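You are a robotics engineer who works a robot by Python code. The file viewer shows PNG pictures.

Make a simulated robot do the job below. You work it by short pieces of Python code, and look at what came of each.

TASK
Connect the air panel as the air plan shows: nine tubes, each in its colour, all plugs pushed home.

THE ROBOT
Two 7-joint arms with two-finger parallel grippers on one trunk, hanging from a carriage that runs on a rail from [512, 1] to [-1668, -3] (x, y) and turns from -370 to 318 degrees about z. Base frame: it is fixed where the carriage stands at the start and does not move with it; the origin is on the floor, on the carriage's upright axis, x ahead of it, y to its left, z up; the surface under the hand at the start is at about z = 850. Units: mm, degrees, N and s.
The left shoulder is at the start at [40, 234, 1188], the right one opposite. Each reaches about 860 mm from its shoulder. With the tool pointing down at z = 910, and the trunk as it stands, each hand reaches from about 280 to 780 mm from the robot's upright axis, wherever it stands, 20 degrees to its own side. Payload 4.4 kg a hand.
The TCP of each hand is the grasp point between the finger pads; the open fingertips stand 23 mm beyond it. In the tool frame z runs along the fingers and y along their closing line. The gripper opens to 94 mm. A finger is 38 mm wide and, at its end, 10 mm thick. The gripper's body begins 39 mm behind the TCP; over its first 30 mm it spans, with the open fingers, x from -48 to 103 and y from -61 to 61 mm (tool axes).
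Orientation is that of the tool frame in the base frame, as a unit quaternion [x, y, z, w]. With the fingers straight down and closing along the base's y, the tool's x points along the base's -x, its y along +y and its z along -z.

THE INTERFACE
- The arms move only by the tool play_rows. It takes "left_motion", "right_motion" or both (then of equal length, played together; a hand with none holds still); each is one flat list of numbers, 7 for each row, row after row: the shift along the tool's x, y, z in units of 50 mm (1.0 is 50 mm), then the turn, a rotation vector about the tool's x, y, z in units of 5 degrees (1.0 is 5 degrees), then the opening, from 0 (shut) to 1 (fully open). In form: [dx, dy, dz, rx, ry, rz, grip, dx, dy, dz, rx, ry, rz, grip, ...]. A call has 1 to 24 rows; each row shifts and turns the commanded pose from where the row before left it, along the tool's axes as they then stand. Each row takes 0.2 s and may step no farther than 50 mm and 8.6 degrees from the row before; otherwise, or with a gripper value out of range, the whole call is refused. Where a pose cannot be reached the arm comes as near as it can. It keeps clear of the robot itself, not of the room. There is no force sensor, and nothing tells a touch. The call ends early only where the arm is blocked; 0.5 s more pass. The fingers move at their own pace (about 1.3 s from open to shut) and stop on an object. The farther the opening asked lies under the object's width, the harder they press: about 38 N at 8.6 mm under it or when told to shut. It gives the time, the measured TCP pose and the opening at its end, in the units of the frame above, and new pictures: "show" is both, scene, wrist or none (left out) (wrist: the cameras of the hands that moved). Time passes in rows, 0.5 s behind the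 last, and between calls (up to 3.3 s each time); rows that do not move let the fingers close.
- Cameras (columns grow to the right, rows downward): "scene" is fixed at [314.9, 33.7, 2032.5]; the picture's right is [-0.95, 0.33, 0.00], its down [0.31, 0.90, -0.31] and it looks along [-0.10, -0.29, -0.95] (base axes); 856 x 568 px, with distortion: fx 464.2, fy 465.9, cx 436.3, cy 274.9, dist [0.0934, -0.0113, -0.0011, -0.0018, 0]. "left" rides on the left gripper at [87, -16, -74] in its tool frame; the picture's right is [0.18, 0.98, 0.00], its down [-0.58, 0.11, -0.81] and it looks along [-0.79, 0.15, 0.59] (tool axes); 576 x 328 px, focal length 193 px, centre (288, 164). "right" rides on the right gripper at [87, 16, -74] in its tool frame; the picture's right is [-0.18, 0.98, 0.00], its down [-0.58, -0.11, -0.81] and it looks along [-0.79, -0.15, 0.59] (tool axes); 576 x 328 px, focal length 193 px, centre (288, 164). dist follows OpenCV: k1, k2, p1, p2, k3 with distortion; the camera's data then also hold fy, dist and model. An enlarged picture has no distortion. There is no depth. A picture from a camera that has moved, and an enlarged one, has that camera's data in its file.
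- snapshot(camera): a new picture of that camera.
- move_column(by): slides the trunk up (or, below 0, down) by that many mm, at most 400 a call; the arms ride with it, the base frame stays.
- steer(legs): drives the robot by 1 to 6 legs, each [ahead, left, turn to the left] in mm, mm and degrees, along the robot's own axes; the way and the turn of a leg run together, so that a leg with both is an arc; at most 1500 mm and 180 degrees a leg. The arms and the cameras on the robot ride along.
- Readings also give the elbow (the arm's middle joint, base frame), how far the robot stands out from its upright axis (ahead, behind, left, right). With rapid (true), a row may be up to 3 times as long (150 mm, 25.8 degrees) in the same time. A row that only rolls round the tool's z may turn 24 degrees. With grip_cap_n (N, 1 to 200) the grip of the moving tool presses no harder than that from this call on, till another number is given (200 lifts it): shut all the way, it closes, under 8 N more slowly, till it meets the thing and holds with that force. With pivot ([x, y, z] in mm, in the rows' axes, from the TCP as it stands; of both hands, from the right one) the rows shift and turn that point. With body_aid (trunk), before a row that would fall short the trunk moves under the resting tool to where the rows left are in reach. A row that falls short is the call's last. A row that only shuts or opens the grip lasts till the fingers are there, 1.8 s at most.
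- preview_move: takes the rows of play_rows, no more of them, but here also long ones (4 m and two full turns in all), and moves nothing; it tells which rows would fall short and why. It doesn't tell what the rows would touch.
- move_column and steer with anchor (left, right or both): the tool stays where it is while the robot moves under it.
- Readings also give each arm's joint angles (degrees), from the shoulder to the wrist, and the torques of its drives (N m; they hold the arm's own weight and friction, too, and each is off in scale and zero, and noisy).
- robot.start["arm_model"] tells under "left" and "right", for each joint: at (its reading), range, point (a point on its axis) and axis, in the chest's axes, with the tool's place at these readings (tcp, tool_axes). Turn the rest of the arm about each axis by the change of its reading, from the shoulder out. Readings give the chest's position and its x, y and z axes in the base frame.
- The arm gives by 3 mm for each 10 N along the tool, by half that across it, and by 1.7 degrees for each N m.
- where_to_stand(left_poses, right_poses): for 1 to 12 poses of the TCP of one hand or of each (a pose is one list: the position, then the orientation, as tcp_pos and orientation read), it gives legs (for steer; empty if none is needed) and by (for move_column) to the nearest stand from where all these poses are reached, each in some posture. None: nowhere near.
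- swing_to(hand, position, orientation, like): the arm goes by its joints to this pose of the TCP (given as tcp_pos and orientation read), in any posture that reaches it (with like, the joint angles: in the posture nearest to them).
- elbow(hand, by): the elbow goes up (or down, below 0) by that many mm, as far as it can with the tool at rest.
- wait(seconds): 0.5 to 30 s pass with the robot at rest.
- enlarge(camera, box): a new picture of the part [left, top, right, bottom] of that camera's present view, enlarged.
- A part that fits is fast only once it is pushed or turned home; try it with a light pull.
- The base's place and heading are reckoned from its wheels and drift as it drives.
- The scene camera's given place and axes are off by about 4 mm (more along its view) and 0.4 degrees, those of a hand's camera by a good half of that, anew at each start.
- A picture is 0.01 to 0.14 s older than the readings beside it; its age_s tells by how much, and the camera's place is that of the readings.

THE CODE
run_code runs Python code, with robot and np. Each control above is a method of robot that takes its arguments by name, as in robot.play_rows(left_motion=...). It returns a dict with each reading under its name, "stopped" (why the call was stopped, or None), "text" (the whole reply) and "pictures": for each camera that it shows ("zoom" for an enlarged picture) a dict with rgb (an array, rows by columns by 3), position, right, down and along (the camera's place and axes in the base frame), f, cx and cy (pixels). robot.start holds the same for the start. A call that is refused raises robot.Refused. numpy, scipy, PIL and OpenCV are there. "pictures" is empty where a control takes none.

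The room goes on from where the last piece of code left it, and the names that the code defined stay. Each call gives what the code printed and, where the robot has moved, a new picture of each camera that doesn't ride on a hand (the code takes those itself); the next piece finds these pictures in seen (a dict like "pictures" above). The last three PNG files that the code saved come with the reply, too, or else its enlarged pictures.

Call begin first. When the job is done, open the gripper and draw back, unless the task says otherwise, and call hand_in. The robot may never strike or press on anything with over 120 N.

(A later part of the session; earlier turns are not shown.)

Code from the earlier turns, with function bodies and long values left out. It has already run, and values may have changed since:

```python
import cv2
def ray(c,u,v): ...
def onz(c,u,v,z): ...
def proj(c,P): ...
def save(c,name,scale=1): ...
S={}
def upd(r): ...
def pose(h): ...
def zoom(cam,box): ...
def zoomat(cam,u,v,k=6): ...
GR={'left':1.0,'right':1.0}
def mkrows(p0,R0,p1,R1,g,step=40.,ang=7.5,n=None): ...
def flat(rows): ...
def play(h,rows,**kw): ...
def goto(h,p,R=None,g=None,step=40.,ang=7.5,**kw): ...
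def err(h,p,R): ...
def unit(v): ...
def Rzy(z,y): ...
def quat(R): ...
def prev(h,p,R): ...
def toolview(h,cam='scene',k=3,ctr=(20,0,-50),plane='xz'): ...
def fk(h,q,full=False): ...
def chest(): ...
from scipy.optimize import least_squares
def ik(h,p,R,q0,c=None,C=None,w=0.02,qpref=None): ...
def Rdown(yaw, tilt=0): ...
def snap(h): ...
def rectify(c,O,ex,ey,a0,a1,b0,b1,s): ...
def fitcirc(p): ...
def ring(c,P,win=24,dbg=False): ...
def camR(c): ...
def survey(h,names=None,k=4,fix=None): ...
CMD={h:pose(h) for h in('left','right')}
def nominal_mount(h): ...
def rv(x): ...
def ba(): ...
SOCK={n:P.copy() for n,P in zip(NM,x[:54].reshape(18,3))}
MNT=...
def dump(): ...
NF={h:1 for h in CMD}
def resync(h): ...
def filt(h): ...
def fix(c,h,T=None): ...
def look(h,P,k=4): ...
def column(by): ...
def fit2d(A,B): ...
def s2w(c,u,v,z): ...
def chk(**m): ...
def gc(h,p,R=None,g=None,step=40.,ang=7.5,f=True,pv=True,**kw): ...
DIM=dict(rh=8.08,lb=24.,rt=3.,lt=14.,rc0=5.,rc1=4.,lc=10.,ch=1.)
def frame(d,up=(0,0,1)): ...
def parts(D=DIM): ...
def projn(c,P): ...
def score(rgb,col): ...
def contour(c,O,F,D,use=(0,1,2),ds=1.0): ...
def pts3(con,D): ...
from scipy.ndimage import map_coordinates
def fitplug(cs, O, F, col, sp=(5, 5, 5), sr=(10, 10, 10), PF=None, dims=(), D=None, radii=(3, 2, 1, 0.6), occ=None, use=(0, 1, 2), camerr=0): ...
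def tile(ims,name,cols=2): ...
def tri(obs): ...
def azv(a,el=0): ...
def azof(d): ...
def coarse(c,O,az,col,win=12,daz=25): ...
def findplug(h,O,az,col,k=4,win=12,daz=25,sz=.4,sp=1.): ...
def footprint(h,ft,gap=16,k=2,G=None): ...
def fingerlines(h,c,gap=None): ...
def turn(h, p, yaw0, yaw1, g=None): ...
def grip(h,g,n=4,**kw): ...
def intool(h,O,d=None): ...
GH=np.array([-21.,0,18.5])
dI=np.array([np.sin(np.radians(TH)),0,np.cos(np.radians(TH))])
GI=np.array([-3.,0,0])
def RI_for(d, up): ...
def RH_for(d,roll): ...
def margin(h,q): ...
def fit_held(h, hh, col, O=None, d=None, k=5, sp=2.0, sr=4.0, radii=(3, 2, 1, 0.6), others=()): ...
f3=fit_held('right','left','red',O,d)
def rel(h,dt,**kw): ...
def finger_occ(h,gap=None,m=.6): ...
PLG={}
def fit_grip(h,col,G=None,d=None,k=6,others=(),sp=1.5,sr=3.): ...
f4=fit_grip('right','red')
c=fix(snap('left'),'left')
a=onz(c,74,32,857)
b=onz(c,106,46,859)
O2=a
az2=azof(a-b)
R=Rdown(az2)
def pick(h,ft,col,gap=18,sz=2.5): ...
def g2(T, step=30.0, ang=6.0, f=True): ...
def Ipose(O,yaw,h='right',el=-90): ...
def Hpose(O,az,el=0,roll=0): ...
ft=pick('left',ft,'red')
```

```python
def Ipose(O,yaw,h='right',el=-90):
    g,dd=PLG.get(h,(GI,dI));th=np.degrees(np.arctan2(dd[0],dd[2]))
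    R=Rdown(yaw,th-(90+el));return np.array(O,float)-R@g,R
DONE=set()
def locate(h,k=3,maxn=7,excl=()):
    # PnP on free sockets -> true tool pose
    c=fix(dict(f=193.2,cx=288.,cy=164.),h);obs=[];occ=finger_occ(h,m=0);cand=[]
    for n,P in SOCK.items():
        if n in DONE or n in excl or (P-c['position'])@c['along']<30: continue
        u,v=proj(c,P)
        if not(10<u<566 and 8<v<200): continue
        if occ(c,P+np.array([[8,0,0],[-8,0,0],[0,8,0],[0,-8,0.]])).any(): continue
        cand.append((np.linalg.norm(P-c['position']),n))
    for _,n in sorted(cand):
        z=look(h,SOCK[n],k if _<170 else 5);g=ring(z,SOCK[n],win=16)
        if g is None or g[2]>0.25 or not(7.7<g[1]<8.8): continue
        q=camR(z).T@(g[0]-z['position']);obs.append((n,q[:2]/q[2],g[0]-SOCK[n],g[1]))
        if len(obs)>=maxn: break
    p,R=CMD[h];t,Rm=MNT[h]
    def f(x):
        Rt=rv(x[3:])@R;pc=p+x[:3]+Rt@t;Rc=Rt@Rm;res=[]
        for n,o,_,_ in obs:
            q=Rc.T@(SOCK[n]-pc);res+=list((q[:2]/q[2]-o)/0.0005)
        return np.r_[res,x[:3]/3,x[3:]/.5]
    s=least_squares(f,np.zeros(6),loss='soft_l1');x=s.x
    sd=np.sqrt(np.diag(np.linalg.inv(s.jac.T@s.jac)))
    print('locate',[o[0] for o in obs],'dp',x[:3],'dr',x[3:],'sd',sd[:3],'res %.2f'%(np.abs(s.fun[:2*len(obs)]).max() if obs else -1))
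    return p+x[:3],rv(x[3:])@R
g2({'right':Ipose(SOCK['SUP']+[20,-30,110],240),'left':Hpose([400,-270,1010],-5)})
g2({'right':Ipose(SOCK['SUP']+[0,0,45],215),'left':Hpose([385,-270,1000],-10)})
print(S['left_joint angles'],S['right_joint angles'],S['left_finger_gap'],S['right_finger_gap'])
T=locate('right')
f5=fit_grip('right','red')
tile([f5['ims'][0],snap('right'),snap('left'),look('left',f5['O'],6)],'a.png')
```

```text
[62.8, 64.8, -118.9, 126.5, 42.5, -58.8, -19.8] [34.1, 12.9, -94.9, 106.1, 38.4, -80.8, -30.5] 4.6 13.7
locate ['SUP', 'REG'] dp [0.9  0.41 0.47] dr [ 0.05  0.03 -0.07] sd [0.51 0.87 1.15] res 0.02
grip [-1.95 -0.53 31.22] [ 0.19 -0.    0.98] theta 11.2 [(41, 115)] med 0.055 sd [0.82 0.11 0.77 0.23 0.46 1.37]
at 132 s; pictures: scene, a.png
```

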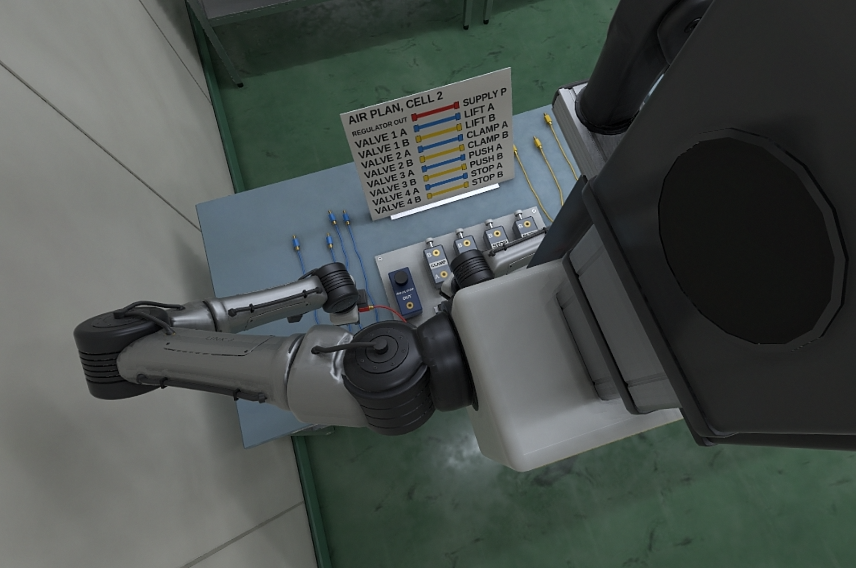

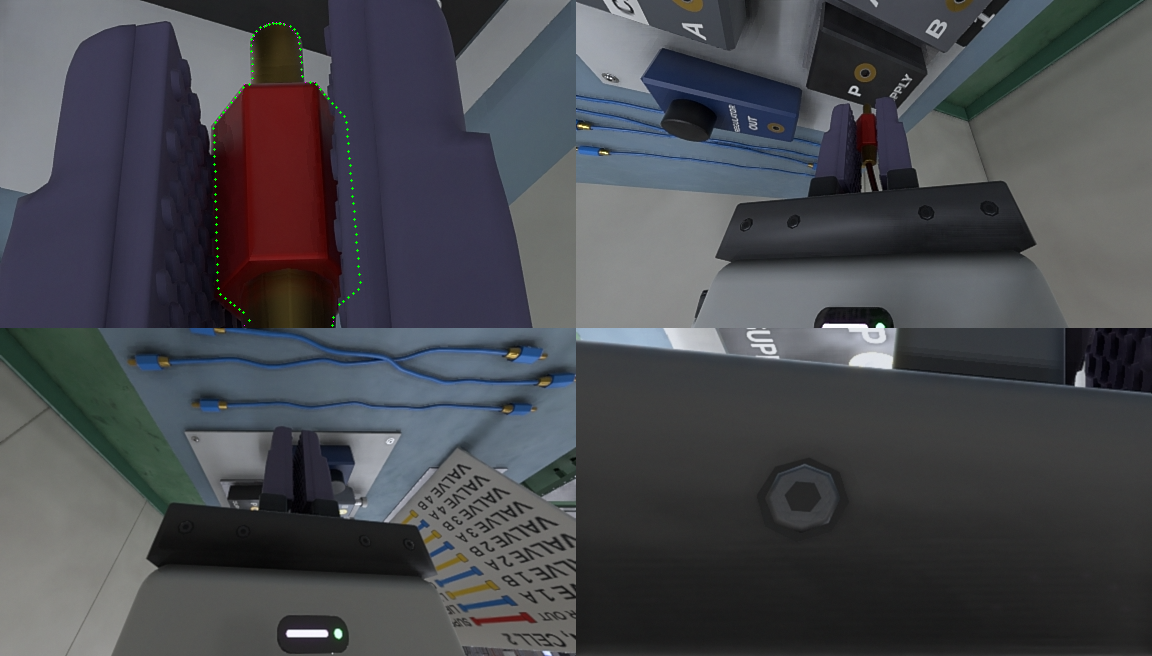

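```python
g2({'right':Ipose(SOCK['SUP']+[0,0,25],215),'left':Hpose([365,-265,990],5,-25)})
Tr=locate('right');Tl=locate('left',maxn=8)
f5=fit_grip('right','red')
cl=look('left',f5['O'],6)
tile([f5['ims'][0],snap('right'),snap('left'),cl],'a.png')
```

```text
locate ['SUP', 'REG'] dp [1.34 0.47 0.23] dr [ 0.03 -0.01  0.06] sd [0.65 0.77 1.07] res 0.02
locate ['SUP', 'V1A', 'V1B'] dp [ 1.74 -0.74  0.38] dr [-0.13 -0.03 -0.01] sd [1.82 0.95 1.37] res 0.32
grip [-1.69 -0.49 31.17] [0.18 0.   0.98] theta 10.6 [(39, 115)] med 0.051 sd [0.87 0.13 0.82 0.43 0.48 1.45]
at 135 s; pictures: scene, a.png
```

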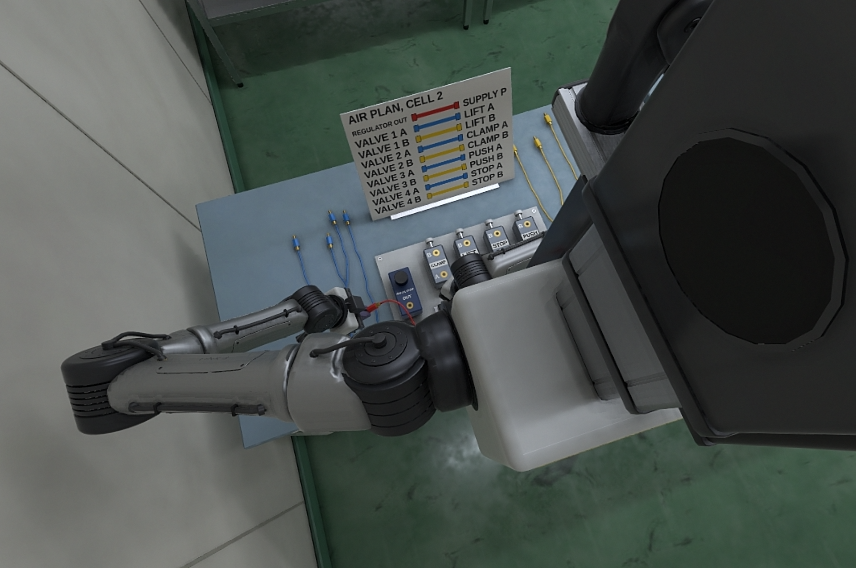

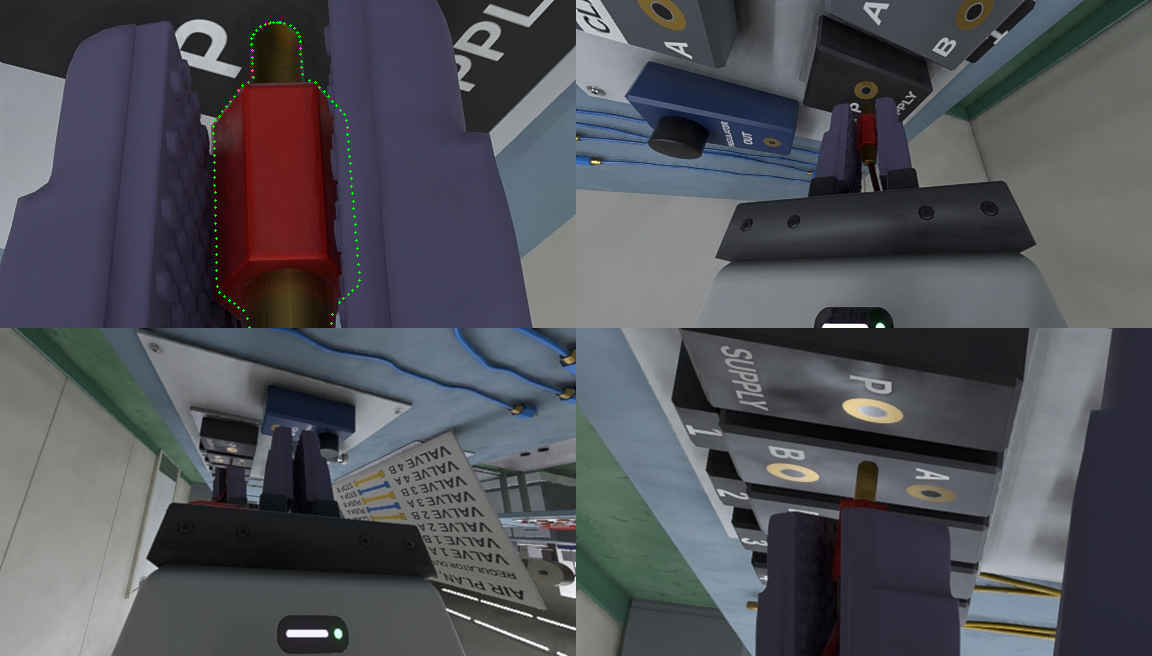

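```python
def oth(h): return 'left' if h=='right' else 'right'
def anchored(h,n,ctr,k=6):
    c=look(h,ctr,k);g=ring(c,SOCK[n],win=16)
    if g is None or g[2]>.3: return c,None
    c['position']=c['position']-(g[0]-SOCK[n]);return c,(g[0]-SOCK[n],g[1],g[2])
def tipfit(h,n,col,two=True,show=None):
    p,R=CMD[h];g,dd=PLG[h];O=p+R@g;d=R@dd
    c,e=anchored(h,n,O+8*d,6)
    if e is None: save(c,'a.png');raise RuntimeError('ring not found')
    cs=[c];info=[e]
    if two:
        c2,e2=anchored(oth(h),n,O+12*d,6)
        if e2 is not None: cs.append(c2);info.append(e2)
        else: print('no ring in 2nd view')
    O0=O-e[0];best=None;o1=finger_occ(h);o2=finger_occ(oth(h))
    for roll in(0,20,40):
        F=frame(d,R[:,0]);ft=fitplug(cs,O0,rv(F[:,2]*roll)@F,col,sp=(2,2,2) if len(cs)>1 else (.7,2,.7),sr=(.7,1.5,15),PF=F,radii=(3,2,1,.6) if len(cs)>1 else (1,.6),occ=lambda c,W:o1(c,W)|o2(c,W))
        ft['q']=ft['med']-.002*sum(k[0] for k in ft['n'])
        if best is None or ft['q']<best['q']: best=ft
    d=best['F'][:,2];tip=best['O']+DIM['lt']*d-SOCK[n];best['tip']=tip
    a=R.T@(best['O']-(p-e[0]))
    print('tip-socket',tip,'in tool axes',R.T@tip,'axis',d,'n',best['n'],'med %.3f'%best['med'],'grip',a,'rings',[(i[0][:2],round(i[1],2)) for i in info])
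    return best
t1=tipfit('right','SUP','red');tile(t1['ims'],'a.png')
```

```text
Traceback (most recent call last):
  File "code33", line 25, in <module>
    t1=tipfit('right','SUP','red');tile(t1['ims'],'a.png')
  File "code33", line 10, in tipfit
    if e is None: save(c,'a.png');raise RuntimeError('ring not found')
                                  ^^^^^^^^^^^^^^^^^^^^^^^^^^^^^^^^^^^^
RuntimeError: ring not found
at 135 s; pictures: a.png
```

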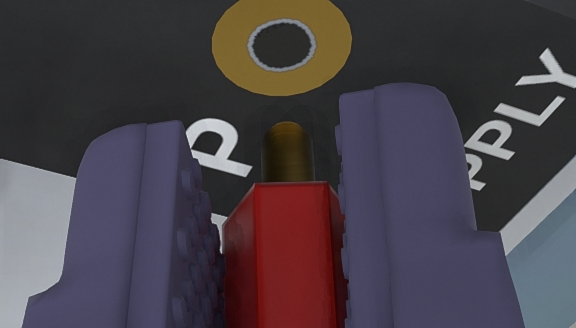

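```python
def ring2(c,P,win=16,search=5.):
    # robust: edge points of the brass ring's outer rim along radial lines
    s=8.;im=rectify(c,P,[1,0,0],[0,-1,0],-win,win,-win,win,s).astype(np.float32)
    valid=cv2.erode((im.sum(2)>0).astype(np.uint8),np.ones((5,5)))>0
    r_,g_,b_=im[...,0],im[...,1],im[...,2]
    yel=cv2.GaussianBlur(np.clip(np.minimum(r_,1.2*g_)-b_,-10,60),(0,0),1.)
    yy,xx=np.mgrid[-11*8:11*8+1,-11*8:11*8+1]/8;rr=np.hypot(xx,yy)
    Tm=((rr>4.4)&(rr<8.2))*1.-((rr>8.2)&(rr<10.5))*1.-(rr<3.6)*.5
    m=cv2.filter2D(np.clip(yel,0,35),-1,Tm.astype(np.float32))
    Y,X=np.mgrid[:m.shape[0],:m.shape[1]]/s-win;m[np.hypot(X,Y)>search]=-1e9
    j,i=np.unravel_index(m.argmax(),m.shape);ctr=np.array([i,j])/s-win;rad=8.2
    yel=cv2.GaussianBlur(np.minimum(r_,1.2*g_)-b_,(0,0),1.)
    for it in range(2):
        a=np.arange(120)*np.pi/60;U=np.c_[np.cos(a),np.sin(a)];T=np.arange(-1.2,1.21,.1)+rad
        G=(ctr+T[None,:,None]*U[:,None,:]+win)*s
        V=map_coordinates(yel,[G[...,1],G[...,0]],order=1);ok=map_coordinates(valid*1.,[G[...,1],G[...,0]],order=0).min(1)>0
        hi=V[:,:4].mean(1);lo=V[:,-4:].mean(1);ok&=(hi-lo>20)&(lo<15)&(hi>18)
        if ok.sum()<30: return None
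        rr=T[0]-.05+.1*np.clip((V-lo[:,None])/np.maximum(hi-lo,1)[:,None],0,1).sum(1)
        p=(ctr+rr[:,None]*U)[ok]
        q=least_squares(lambda x:np.r_[(np.linalg.norm(p-x[:2],axis=1)-x[2])/.05,(x[2]-8.2)/.05],np.r_[ctr,rad],loss='cauchy').x
        ctr,rad=q[:2],q[2];res=np.abs(np.linalg.norm(p-ctr,axis=1)-rad)
    return np.array(P)+[ctr[0],-ctr[1],0],rad,float(np.median(res))*1.5,int((res<.2).sum())
def anchored(h,n,ctr,k=6):
    c=look(h,ctr,k);g=ring2(c,SOCK[n])
    if g is None or g[2]>.2 or g[3]<40: return c,None
    c['position']=c['position']-(g[0]-SOCK[n]);return c,(g[0]-SOCK[n],g[1],g[2])
def tipfit(h,n,col,two=True):
    p,R=CMD[h];g,dd=PLG[h];O=p+R@g;d=R@dd;ctr=.55*SOCK[n]+.45*O
    c,e=anchored(h,n,ctr,6)
    if e is None: save(c,'a.png');raise RuntimeError('ring not found')
    cs=[c];info=[e]
    if two:
        c2,e2=anchored(oth(h),n,ctr,6)
        if e2 is not None: cs.append(c2);info.append(e2)
        else: print('no ring in 2nd view')
    O0=O-e[0];best=None;o1=finger_occ(h);o2=finger_occ(oth(h))
    for roll in(0,20,40):
        F=frame(d,R[:,0]);ft=fitplug(cs,O0,rv(F[:,2]*roll)@F,col,sp=(2,2,2) if len(cs)>1 else (.7,2,.7),sr=(.7,1.5,15),PF=F,radii=(3,2,1,.6) if len(cs)>1 else (1,.6),occ=lambda c,W:o1(c,W)|o2(c,W))
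        ft['q']=ft['med']-.002*sum(k[0] for k in ft['n'])
        if best is None or ft['q']<best['q']: best=ft
    d=best['F'][:,2];tip=best['O']+DIM['lt']*d-SOCK[n];best['tip']=tip;best['cs']=cs
    a=R.T@(best['O']-(p-e[0]))
    for c,im in zip(cs,best['ims']):
        t=np.arange(40)*np.pi/20
        for w in projn(c,SOCK[n]+8.2*np.c_[np.cos(t),np.sin(t),0*t]): cv2.circle(im,(int(round(w[0])),int(round(w[1]))),1,(0,255,255),-1)
    print('tip-socket',tip,'axis',d,'n',best['n'],'med %.3f'%best['med'],'grip',a,'rings',[(i[0][:2],round(float(i[1]),2)) for i in info])
    return best
t1=tipfit('right','SUP','red');tile(t1['ims'],'a.png')
```

```text
tip-socket [-1.65 -0.84 15.25] axis [ 0.01  0.02 -1.  ] n [(38, 115), (71, 120)] med 0.060 grip [ 1.19 -0.09 27.36] rings [(array([-1.53, -0.59]), 8.5), (array([-1.47,  0.85]), 8.55)]
at 135 s; pictures: a.png
```

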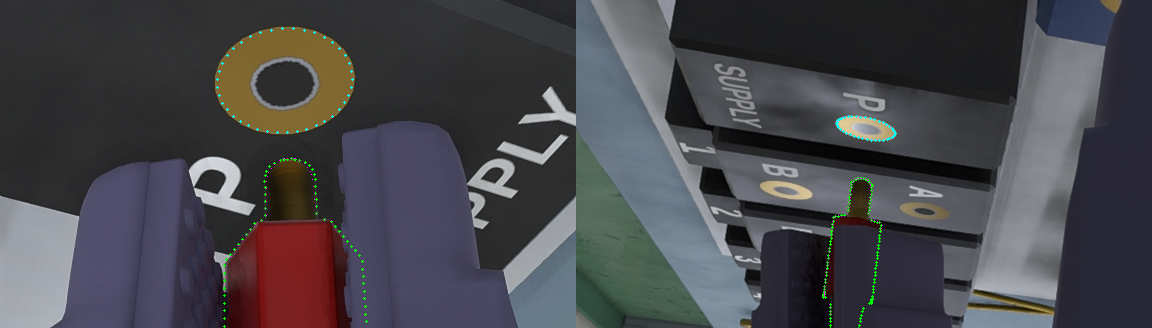

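```python
for c in t1['cs']: print(ring(c,SOCK['SUP']),ring2(c,SOCK['SUP']))
sv=CMD['right'];CMD['right']=(sv[0]+[1.53,.59,0],sv[1])
ims=[np.clip(255*(fingerlines('right',c)/255.)**.6,0,255) for c in t1['cs']];CMD['right']=sv
save(ims[0],'a.png',1.7);save(ims[1][100:328,150:450],'b.png',3)
p,R=CMD['right'];O=p+R@PLG['right'][0];d=R@PLG['right'][1];c=look('right',O-4*d,6)
v=look('right',O+6*d,6);a=v['rgb'].astype(float);u0,v0=projn(v,O+7*d);print(u0,v0);row=a[int(v0)-3:int(v0)+4].mean(0);sc_=score(v['rgb'],'red')[int(v0)-3:int(v0)+4].mean(0)
for i in list(range(int(u0)-30,int(u0)-19))+list(range(int(u0)+20,int(u0)+31)): print(i,row[i].round(0),sc_[i].round(2))
print(5.7*v['f']/((O+7*d-v['position'])@v['along']))
```

```text
(array([ 170.68, -209.59,  897.2 ]), np.float64(8.409248774899932), np.float64(0.0513969638722896)) (array([ 170.67, -209.59,  897.2 ]), np.float64(8.500620950265844), 0.02370614934143145, 120)
(array([ 170.72, -209.55,  897.2 ]), np.float64(8.569766992085553), np.float64(0.10265096825845905)) (array([ 170.68, -209.59,  897.2 ]), np.float64(8.551259783894624), 0.03651788057214489, 120)
287.1389899792232 156.82866306654097
257 [37. 37. 38.] 0.16
258 [38. 37. 38.] 0.17
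259 [36. 36. 37.] 0.18
260 [40. 40. 40.] 0.24
261 [50. 49. 47.] 0.36
262 [45. 42. 38.] 0.52
263 [42. 38. 31.] 0.71
264 [40. 35. 26.] 0.88
265 [38. 32. 21.] 1.0
266 [35. 29. 16.] 1.0
267 [33. 27. 14.] 1.0
307 [42. 36. 21.] 1.0
308 [42. 36. 23.] 1.0
309 [42. 37. 25.] 1.0
310 [42. 37. 27.] 0.9
311 [44. 40. 33.] 0.69
312 [50. 48. 44.] 0.45
313 [57. 56. 56.] 0.27
314 [40. 40. 41.] 0.18
315 [38. 38. 39.] 0.15
316 [39. 39. 40.] 0.15
317 [38. 38. 38.] 0.15
49.15005046083813
at 135 s; pictures: a.png, b.png
```

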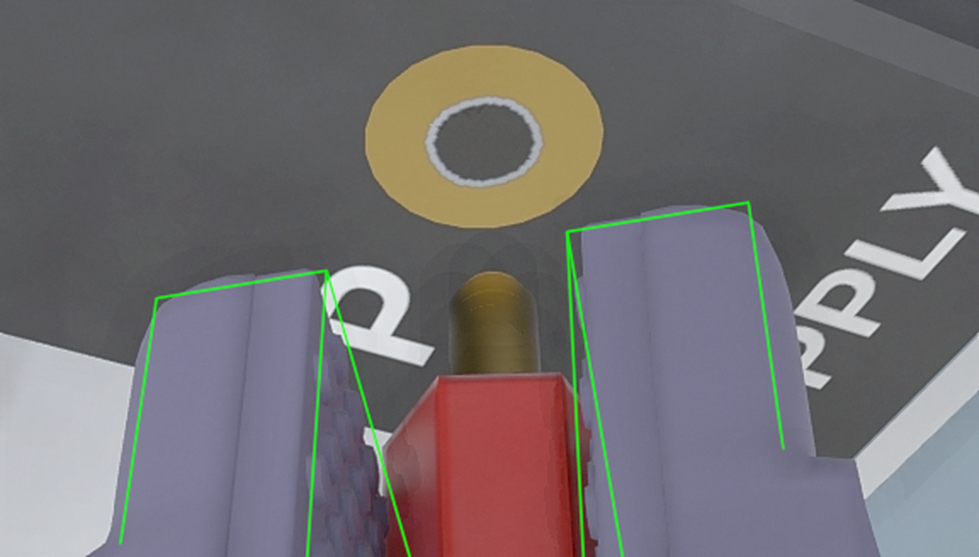

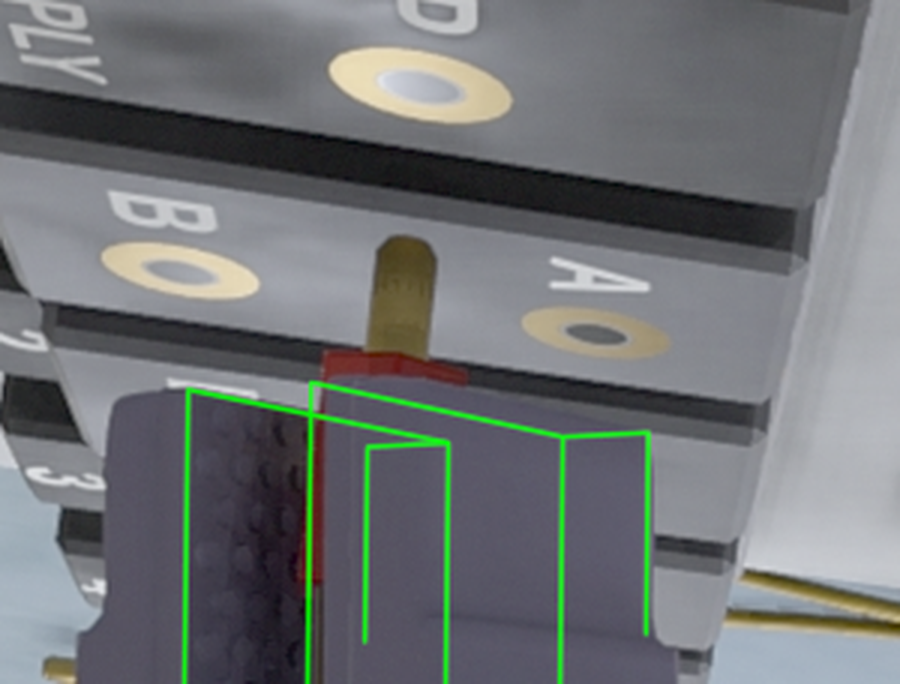

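```python
PLG['right']=(np.array([1.2,-.1,27.4]),PLG['right'][1])
def nudge(h,dw,step=4,**kw): return gc(h,CMD[h][0]+np.array(dw,float),step=step,f=False,**kw)
tip=t1['tip'];nudge('right',[-tip[0],-tip[1],-(tip[2]-6)])
t2=tipfit('right','SUP','red');tile(t2['ims'],'a.png')
```

```text
tip-socket [0.09 0.66 6.86] axis [ 0.02  0.01 -1.  ] n [(23, 115), (72, 119)] med 0.072 grip [ 2.13  0.08 26.3 ] rings [(array([-2.46, -1.8 ]), 8.39), (array([-2.11,  0.56]), 8.56)]
at 135 s; pictures: scene, a.png
```

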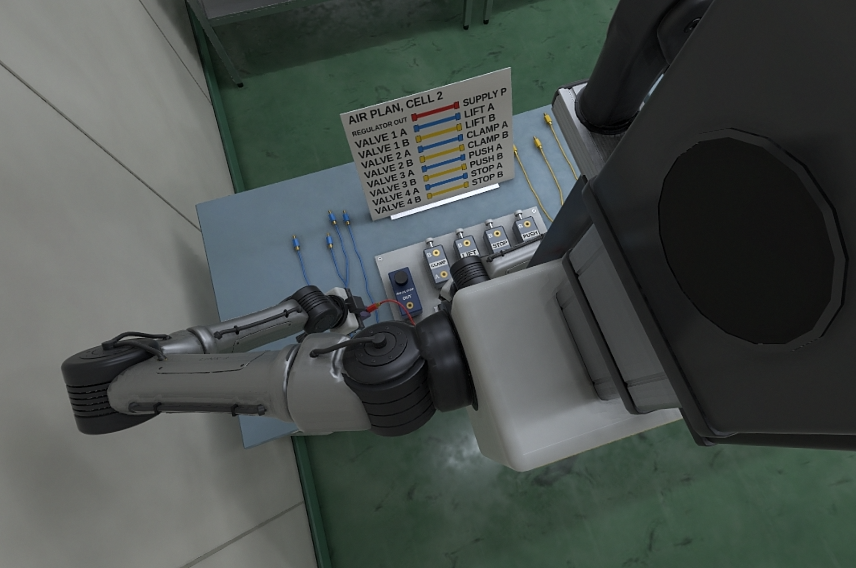

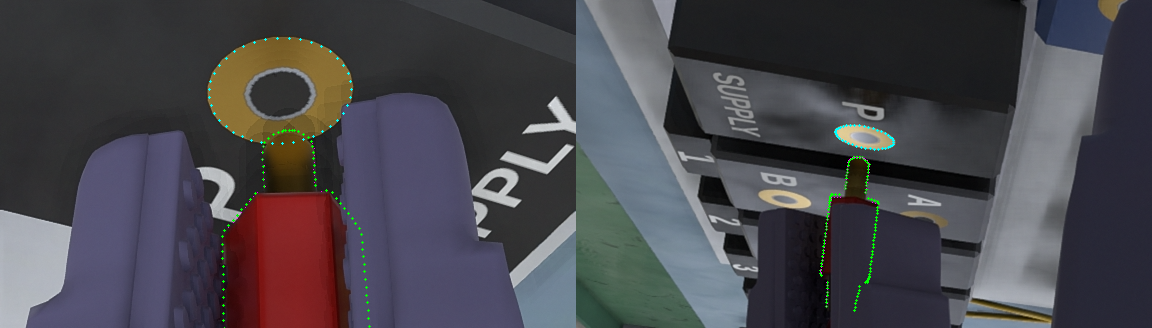

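```python
def status(h,n,two=True):
    # where the tool really is (by the ring), and pictures
    p,R=CMD[h];g,dd=PLG[h];O=p+R@g;ctr=SOCK[n]+[0,0,6]
    c=look(h,ctr,6);c2=look(oth(h),ctr,6)
    e=err(h,p,R);print('cmd front height %.1f'%(O[2]-SOCK[n][2]),'read-cmd',e[0],e[1],'gap',S[h+'_finger_gap'],'tq',S[h+'_joint torques'])
    return [c,c2]
nudge('right',[-.1,-.5,-5],step=2.5);ims=status('right','SUP')
nudge('right',[0,0,-7],step=2);ims+=status('right','SUP')
tile(ims,'a.png')
```

```text
cmd front height 13.9 read-cmd [0.12 0.7  0.08] [ 0.18 -0.28 -0.02] gap 13.7 tq [9.39, -3.82, 5.07, 6.37, 0.11, 0.26, 0.08]
cmd front height 6.9 read-cmd [-0.48  1.5   2.28] [ 0.15 -0.17 -0.02] gap 13.7 tq [9.5, -4.34, 4.88, 6.33, 0.07, 0.5, 0.03]
at 137 s; pictures: scene, a.png
```

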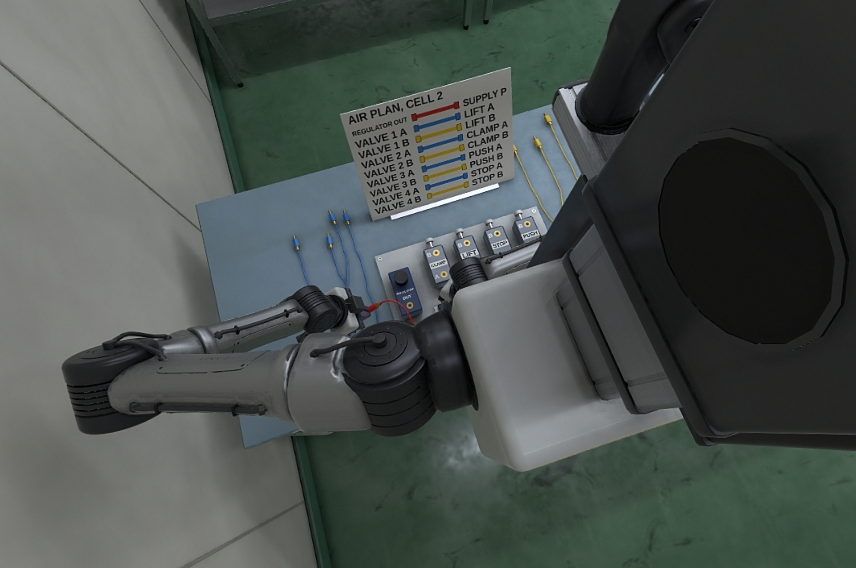

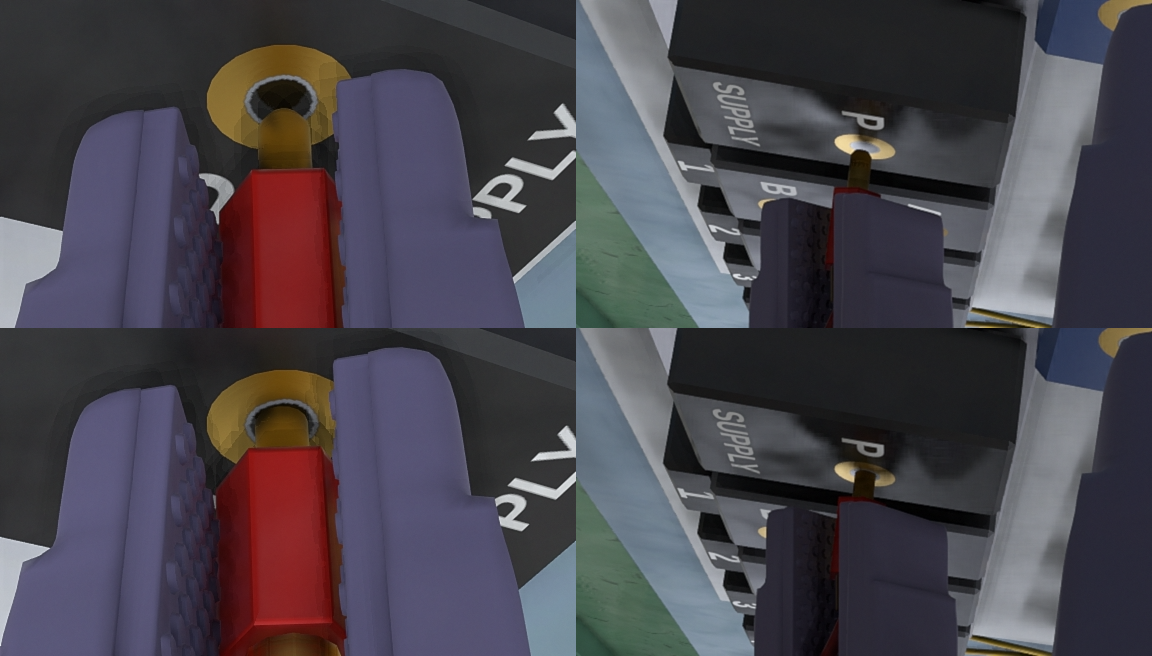

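```python
ims=[]
for dz in(-7,-3,-3):
    nudge('right',[0,0,dz],step=2);ims+=status('right','SUP')
tile(ims,'a.png')
```

```text
cmd front height -0.1 read-cmd [-0.18  1.2   3.38] [ 0.18 -0.28 -0.02] gap 13.7 tq [8.14, -3.03, 3.43, 3.76, -0.14, 0.34, 0.02]
cmd front height -3.1 read-cmd [0.42 1.1  3.18] [ 0.18 -0.28 -0.02] gap 13.7 tq [8.36, -3.38, 3.69, 3.88, -0.16, 0.35, 0.04]
cmd front height -6.1 read-cmd [-0.28  0.8   5.48] [ 0.18 -0.28 -0.02] gap 13.7 tq [7.62, -2.91, 3.06, 2.51, -0.29, 0.34, 0.04]
at 140 s; pictures: scene, a.png
```

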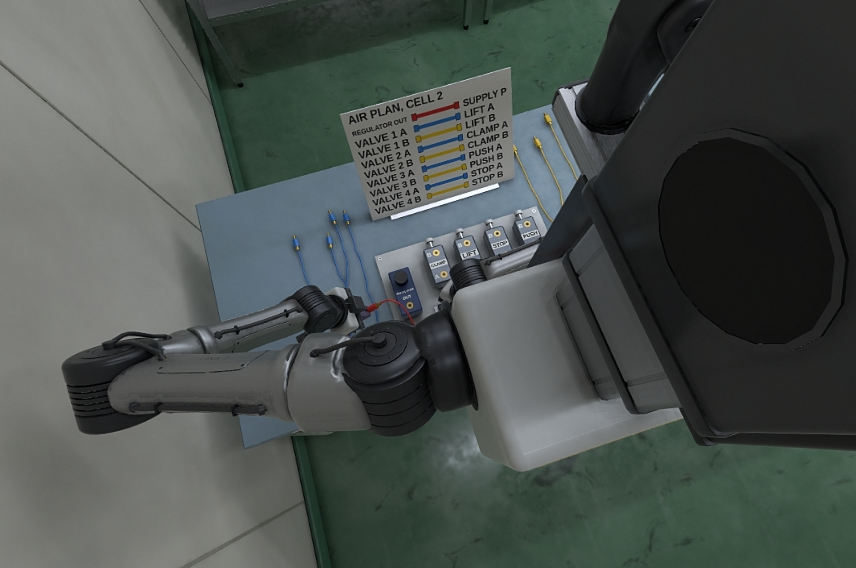

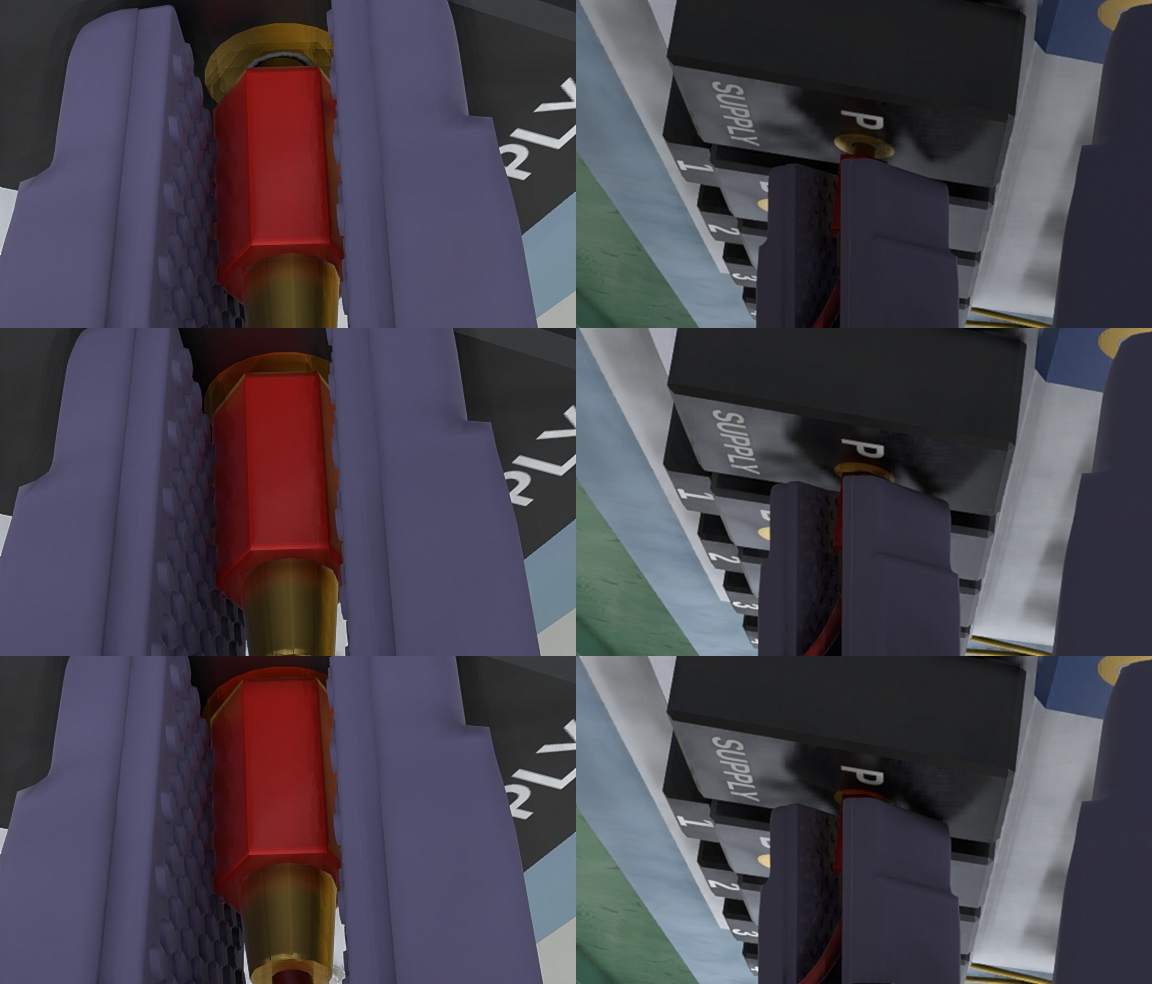

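```python
ims=[]
for dz in(-4,9,4):
    nudge('right',[0,0,dz],step=2);ims+=status('right','SUP')
tile(ims,'a.png')
```

```text
!! right (array([-0.28,  0.8 ,  9.48]), array([ 0.18, -0.28, -0.02])) None
Traceback (most recent call last):
  File "code39", line 4, in <module>
    nudge('right',[0,0,dz],step=2);ims+=status('right','SUP')
    ~~~~~^^^^^^^^^^^^^^^^^^^^^^^^^
  File "code36", line 3, in nudge
    def nudge(h,dw,step=4,**kw): return gc(h,CMD[h][0]+np.array(dw,float),step=step,f=False,**kw)
                                        ~~^^^^^^^^^^^^^^^^^^^^^^^^^^^^^^^^^^^^^^^^^^^^^^^^^^^^^^^
  File "code16", line 17, in gc
    print('!!',h,e,r.get('stopped')); resync(h); raise RuntimeError('move fell short')
                                                 ^^^^^^^^^^^^^^^^^^^^^^^^^^^^^^^^^^^^^
RuntimeError: move fell short
at 140 s; pictures: scene
```

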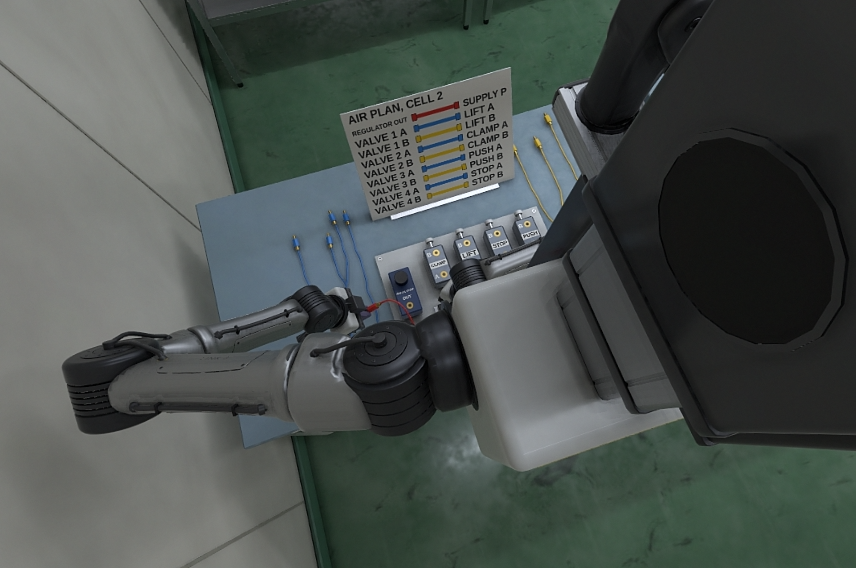

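```python
p,R=pose('right');CMD['right']=(p-[-.28,.8,9.48],rv([-.18,.28,.02])@R);NF['right']=6
def nudge(h,dw,step=4,**kw):
    p,R=CMD[h];r=play(h,mkrows(p,R,p+np.array(dw,float),R,GR[h],step),**kw);CMD[h]=(p+np.array(dw,float),R)
    if r.get('stopped'): raise RuntimeError('stopped')
    return r
ims=status('right','SUP')
for dz in(9,4):
    nudge('right',[0,0,dz],step=2);ims+=status('right','SUP')
tile(ims,'a.png')
```

```text
cmd front height -10.1 read-cmd [-0.28  0.8   9.48] [ 0.18 -0.28 -0.02] gap 13.7 tq [6.6, -0.83, 2.1, -1.37, -0.82, 0.44, 0.08]
cmd front height -1.1 read-cmd [-0.18  0.9   0.48] [ 0.   -0.1  -0.02] gap 13.7 tq [9.59, -4.13, 4.05, 7.63, 0.15, 0.22, 0.22]
cmd front height 2.9 read-cmd [-0.88 -0.1  -1.92] [-0.07 -0.24 -0.04] gap 13.7 tq [11.23, -6.07, 5.99, 9.91, 0.67, 0.24, 0.15]
at 142 s; pictures: scene, a.png
```

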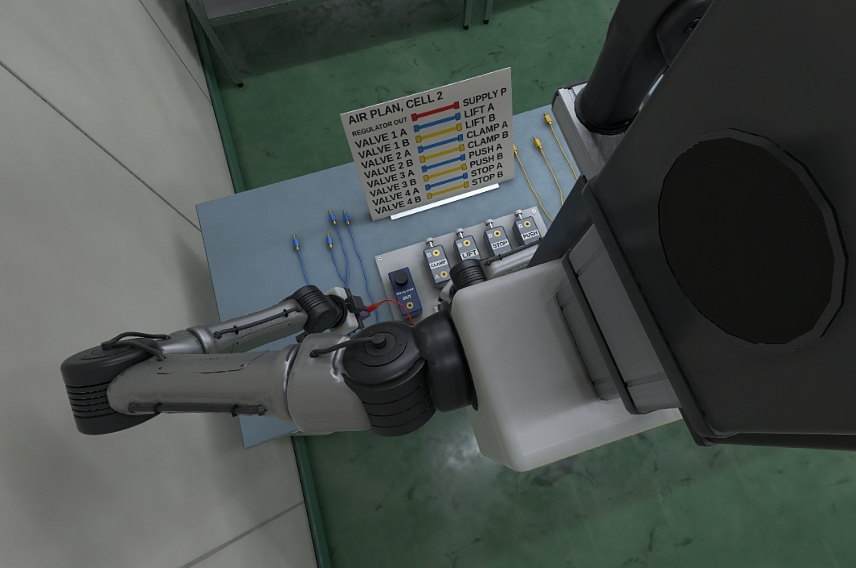

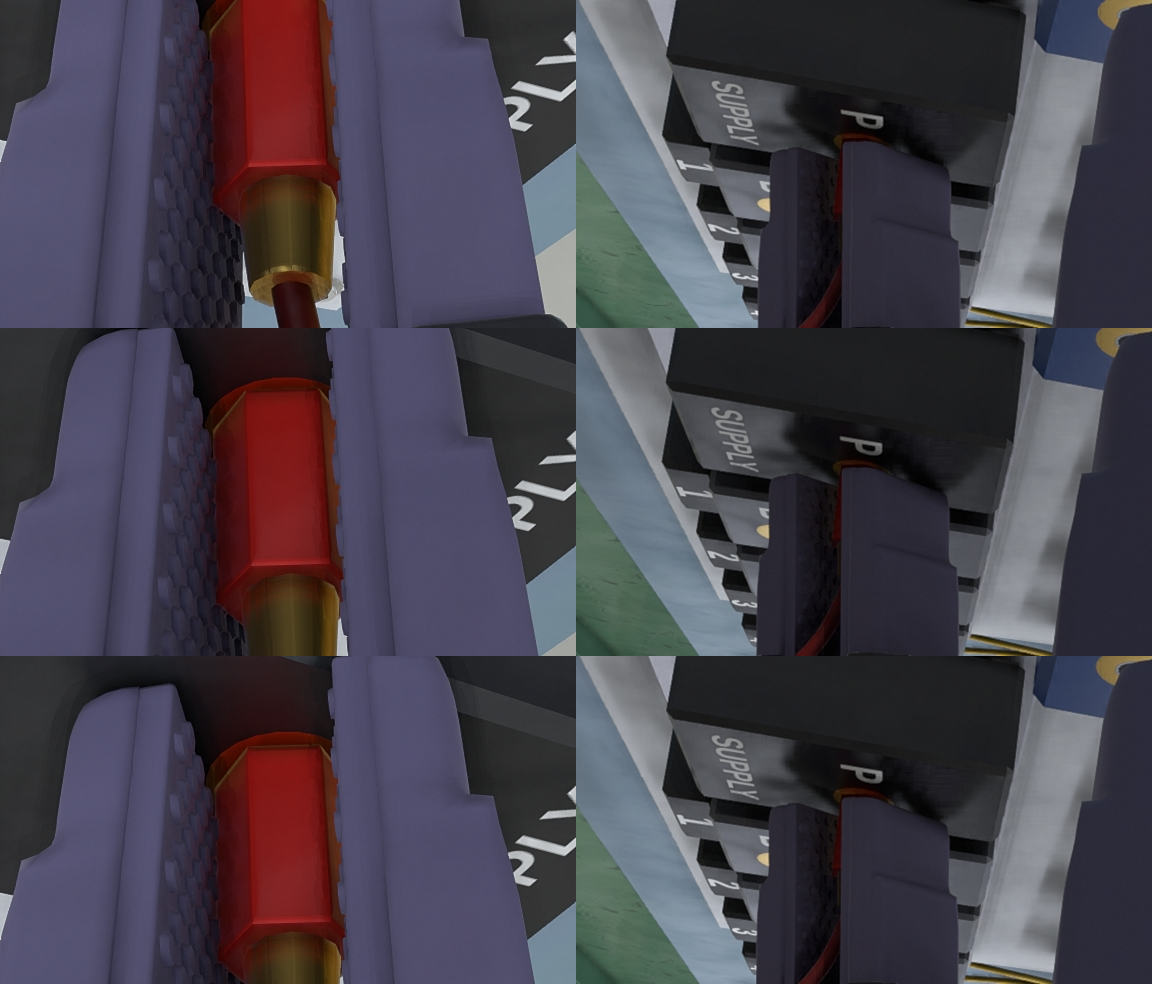

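```python
nudge('right',[0,0,1.5]);ims=status('right','SUP')
nudge('right',[0,0,-12],step=3);status('right','SUP')
nudge('right',[0,0,7],step=4)
print(grip('right',.26,3))
p,R=CMD['right'];gc('right',p+R@[12,0,0]+[0,0,30],step=12,f=False)
p,R=CMD['right'];gc('right',p+R@[35,0,0]+[0,0,35],g=.5,step=20)
DONE.add('SUP')
def seat(h,n,col,k=6):
    c,e=look(h,SOCK[n]+[0,0,12],k),None
    return c
a=seat('left','SUP','red');b=seat('right','SUP','red')
tile(ims+[a,b,snap('left'),snap('right')],'a.png')
```

```text
cmd front height 4.4 read-cmd [ 0.02  0.6  -0.52] [-0.07 -0.24 -0.04] gap 13.7 tq [10.63, -6.16, 6.01, 10.92, 0.59, 0.38, 0.16]
cmd front height -7.6 read-cmd [0.42 1.9  7.38] [ 0.17 -0.28  0.09] gap 13.7 tq [8.01, -2.5, 3.32, 2.32, -0.53, 0.46, 0.1]
24.7
at 148 s; pictures: scene, a.png
```

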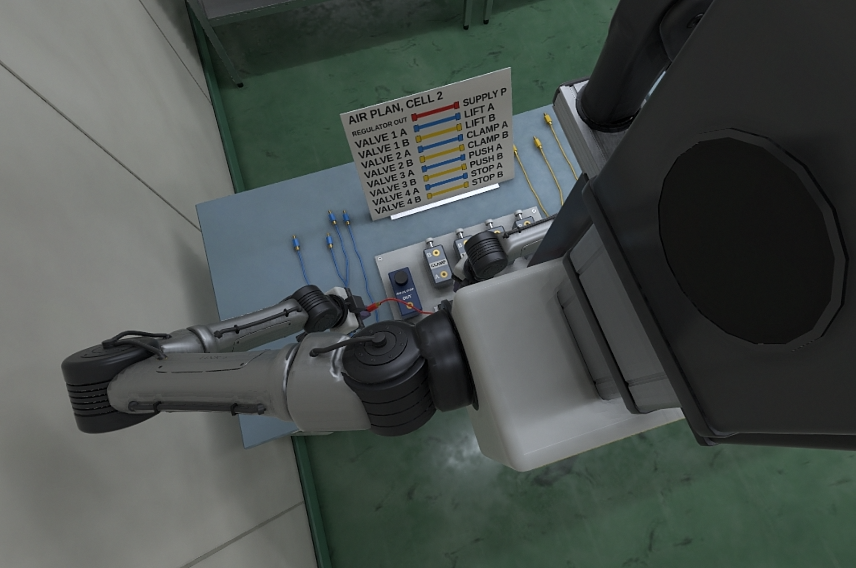

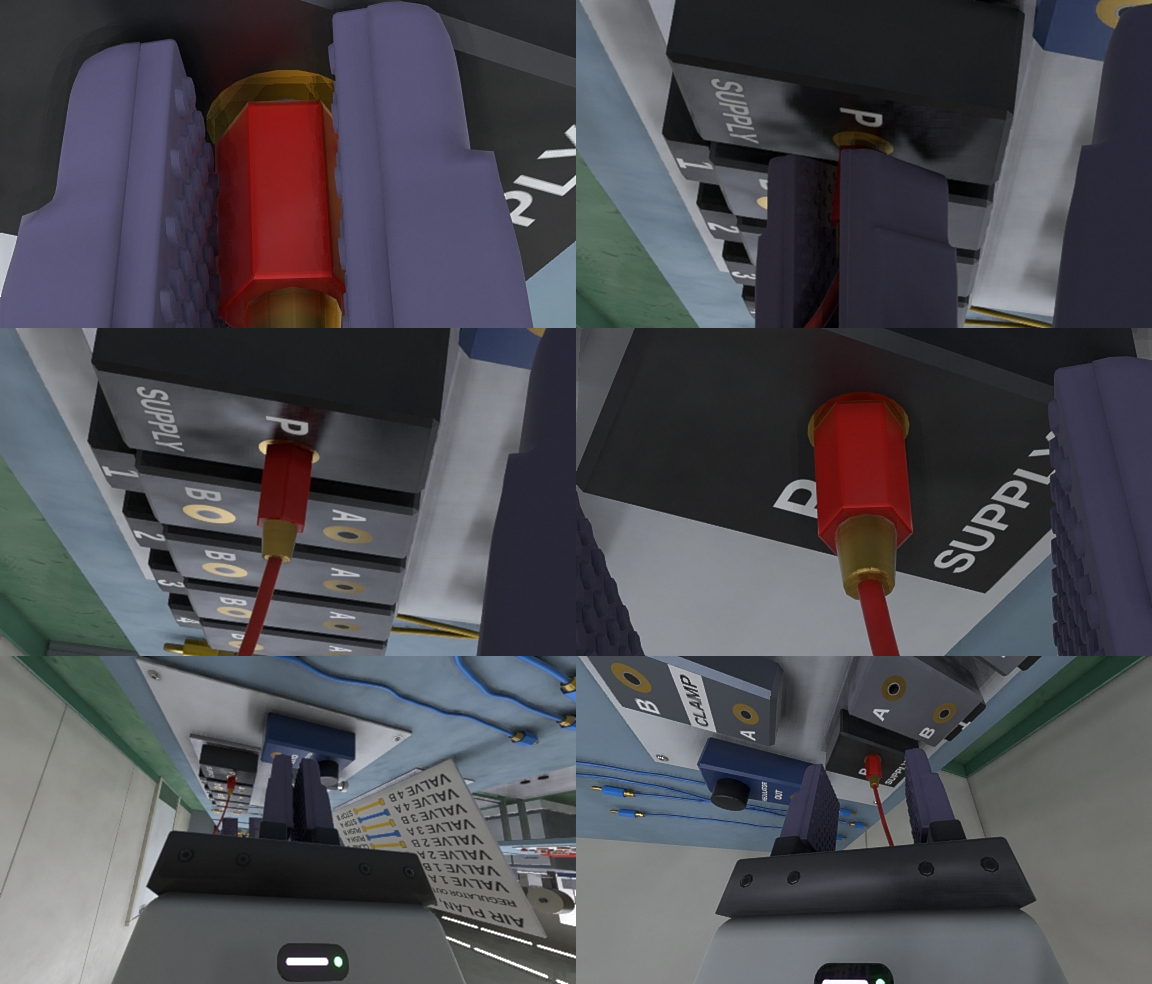

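```python
GI=np.array([-3.,0,30.3])
def held_est(h,hh,col,O=None,d=None,k=5):
    ft=fit_held(h,hh,col,O,d,k=k)
    c=ft['c'];v=ft['O']-c['position'];L=np.linalg.norm(v);u=v/L
    p,R=CMD[hh];Lk=(p+R@GH-c['position'])@u
    L2=.5*(L*.972)+.5*Lk
    if abs(L*.972-Lk)>4: print('  depth disagreement',L*.972,Lk)
    ft['Oc']=c['position']+u*L2;ft['d']=unit(ft['F'][:,2]+R[:,0])
    return ft
def take(h,hh,col,up=(0,0,1)):
    f1=held_est(h,hh,col);O=f1['Oc'];d=f1['d'];RI=RI_for(d,up)
    if np.linalg.norm(intool(hh,O)-GH)>6 or f1['n'][0][0]<40: save(f1['ims'][0],'a.png');raise RuntimeError('plug not where expected')
    gc(h,O-RI@(GI+[-30,0,10]),RI,g=.42,step=20)
    gc(h,O-RI@(GI+[0,0,1.5]),RI,step=8)
    f2=held_est(h,hh,col,f1['O'],f1['F'][:,2]);e=intool(h,f2['Oc'])-GI;print('  corr',e)
    if np.linalg.norm(e)>6 or f2['n'][0][0]<40: tile([f1['ims'][0],f2['ims'][0]],'a.png');raise RuntimeError('large correction')
    rel(h,e,g=.24,step=3);grip(h,.24,2)
    g=grip(h,0,6);print('  gap',g)
    if not 12<g<15.5: raise RuntimeError('bad grip')
    grip(hh,.25,4)
    rel(hh,[35,0,-12],step=15);rel(hh,[25,0,-25])
    f4=fit_grip(h,col)
    # keep the sight line, but take the depth from the hand-over
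    t,_=MNT[h];g,dd=PLG[h];u=unit(g-t);PLG[h]=(t+u*((GI-t)@u),dd);print('  PLG',PLG[h])
    return [f1['ims'][0],f2['ims'][0],f4['ims'][0]]
def preI(Ph,az,el=-20):
    RI=RI_for(azv(az,el),[0,0,1]);return np.array(Ph,float)-RI@(GI+[-50,0,70]),RI
p,R=CMD['right'];gc('right',[110,-290,1090],R)
gc('right',[170,-290,1130],Rdown(280,-15))
Ph=[350,-300,1020.]
gc('left',*Hpose(Ph,-25,-20,-10),step=20)
gc('right',*preI(Ph,-25),g=.6)
print(S['left_joint angles'],S['right_joint angles'])
tile([snap('right'),look('right',np.array(Ph),3)],'a.png')
```

```text
[70.1, 65.7, -124.0, 121.0, 59.9, -31.9, -48.5] [67.4, -2.3, -122.1, 113.0, -9.0, -57.0, -88.6]
at 155 s; pictures: scene, a.png
```

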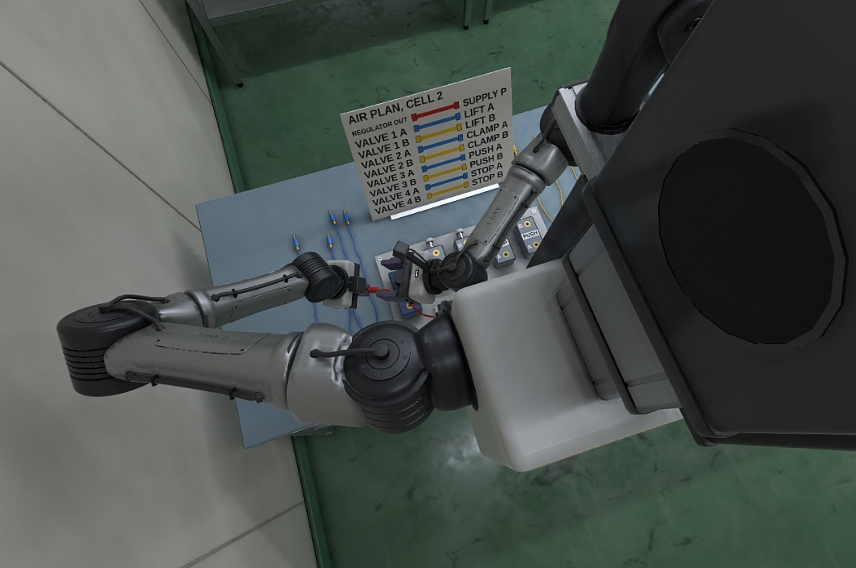

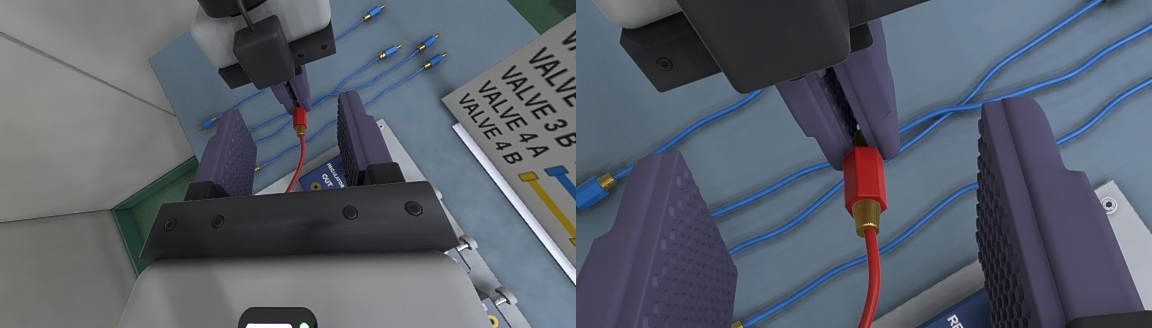

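```python
ims=take('right','left','red')
def obs_pose(n,a,r=185,z=115,side=18,el=-32): return Hpose(SOCK[n]+r*azv(a)+[0,0,z],a+side,el)
gc('left',*obs_pose('REG',0,r=215))
gc('right',*Ipose(SOCK['REG']+[10,0,100],300),step=25)
gc('right',*Ipose(SOCK['REG']+[0,0,30],280),step=20)
gc('left',*obs_pose('REG',0))
print(S['left_joint angles'],S['right_joint angles'])
t1=tipfit('right','REG','red');tile(ims+[snap('right')]+t1['ims'],'a.png')
```

```text
in holder [-18.79  -0.02  18.19] [ 1.    0.01 -0.02] in taker [-52.27  -0.04 102.51] [0.19 0.01 0.98] [(82, 82)] med 0.045 sd [0.44 0.12 0.47 0.3  0.9  0.85]
  depth disagreement 215.52028763815943 220.48407574650176
!! right (array([-5.66,  4.38,  6.98]), array([ 0.43, -1.35,  0.75])) None
Traceback (most recent call last):
  File "code43", line 2, in <module>
    ims=take('right','left','red')
  File "code42", line 14, in take
    gc(h,O-RI@(GI+[-30,0,10]),RI,g=.42,step=20)
    ~~^^^^^^^^^^^^^^^^^^^^^^^^^^^^^^^^^^^^^^^^^
  File "code16", line 17, in gc
    print('!!',h,e,r.get('stopped')); resync(h); raise RuntimeError('move fell short')
                                                 ^^^^^^^^^^^^^^^^^^^^^^^^^^^^^^^^^^^^^
RuntimeError: move fell short
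at 156 s; pictures: scene, 472_zoom.png
```

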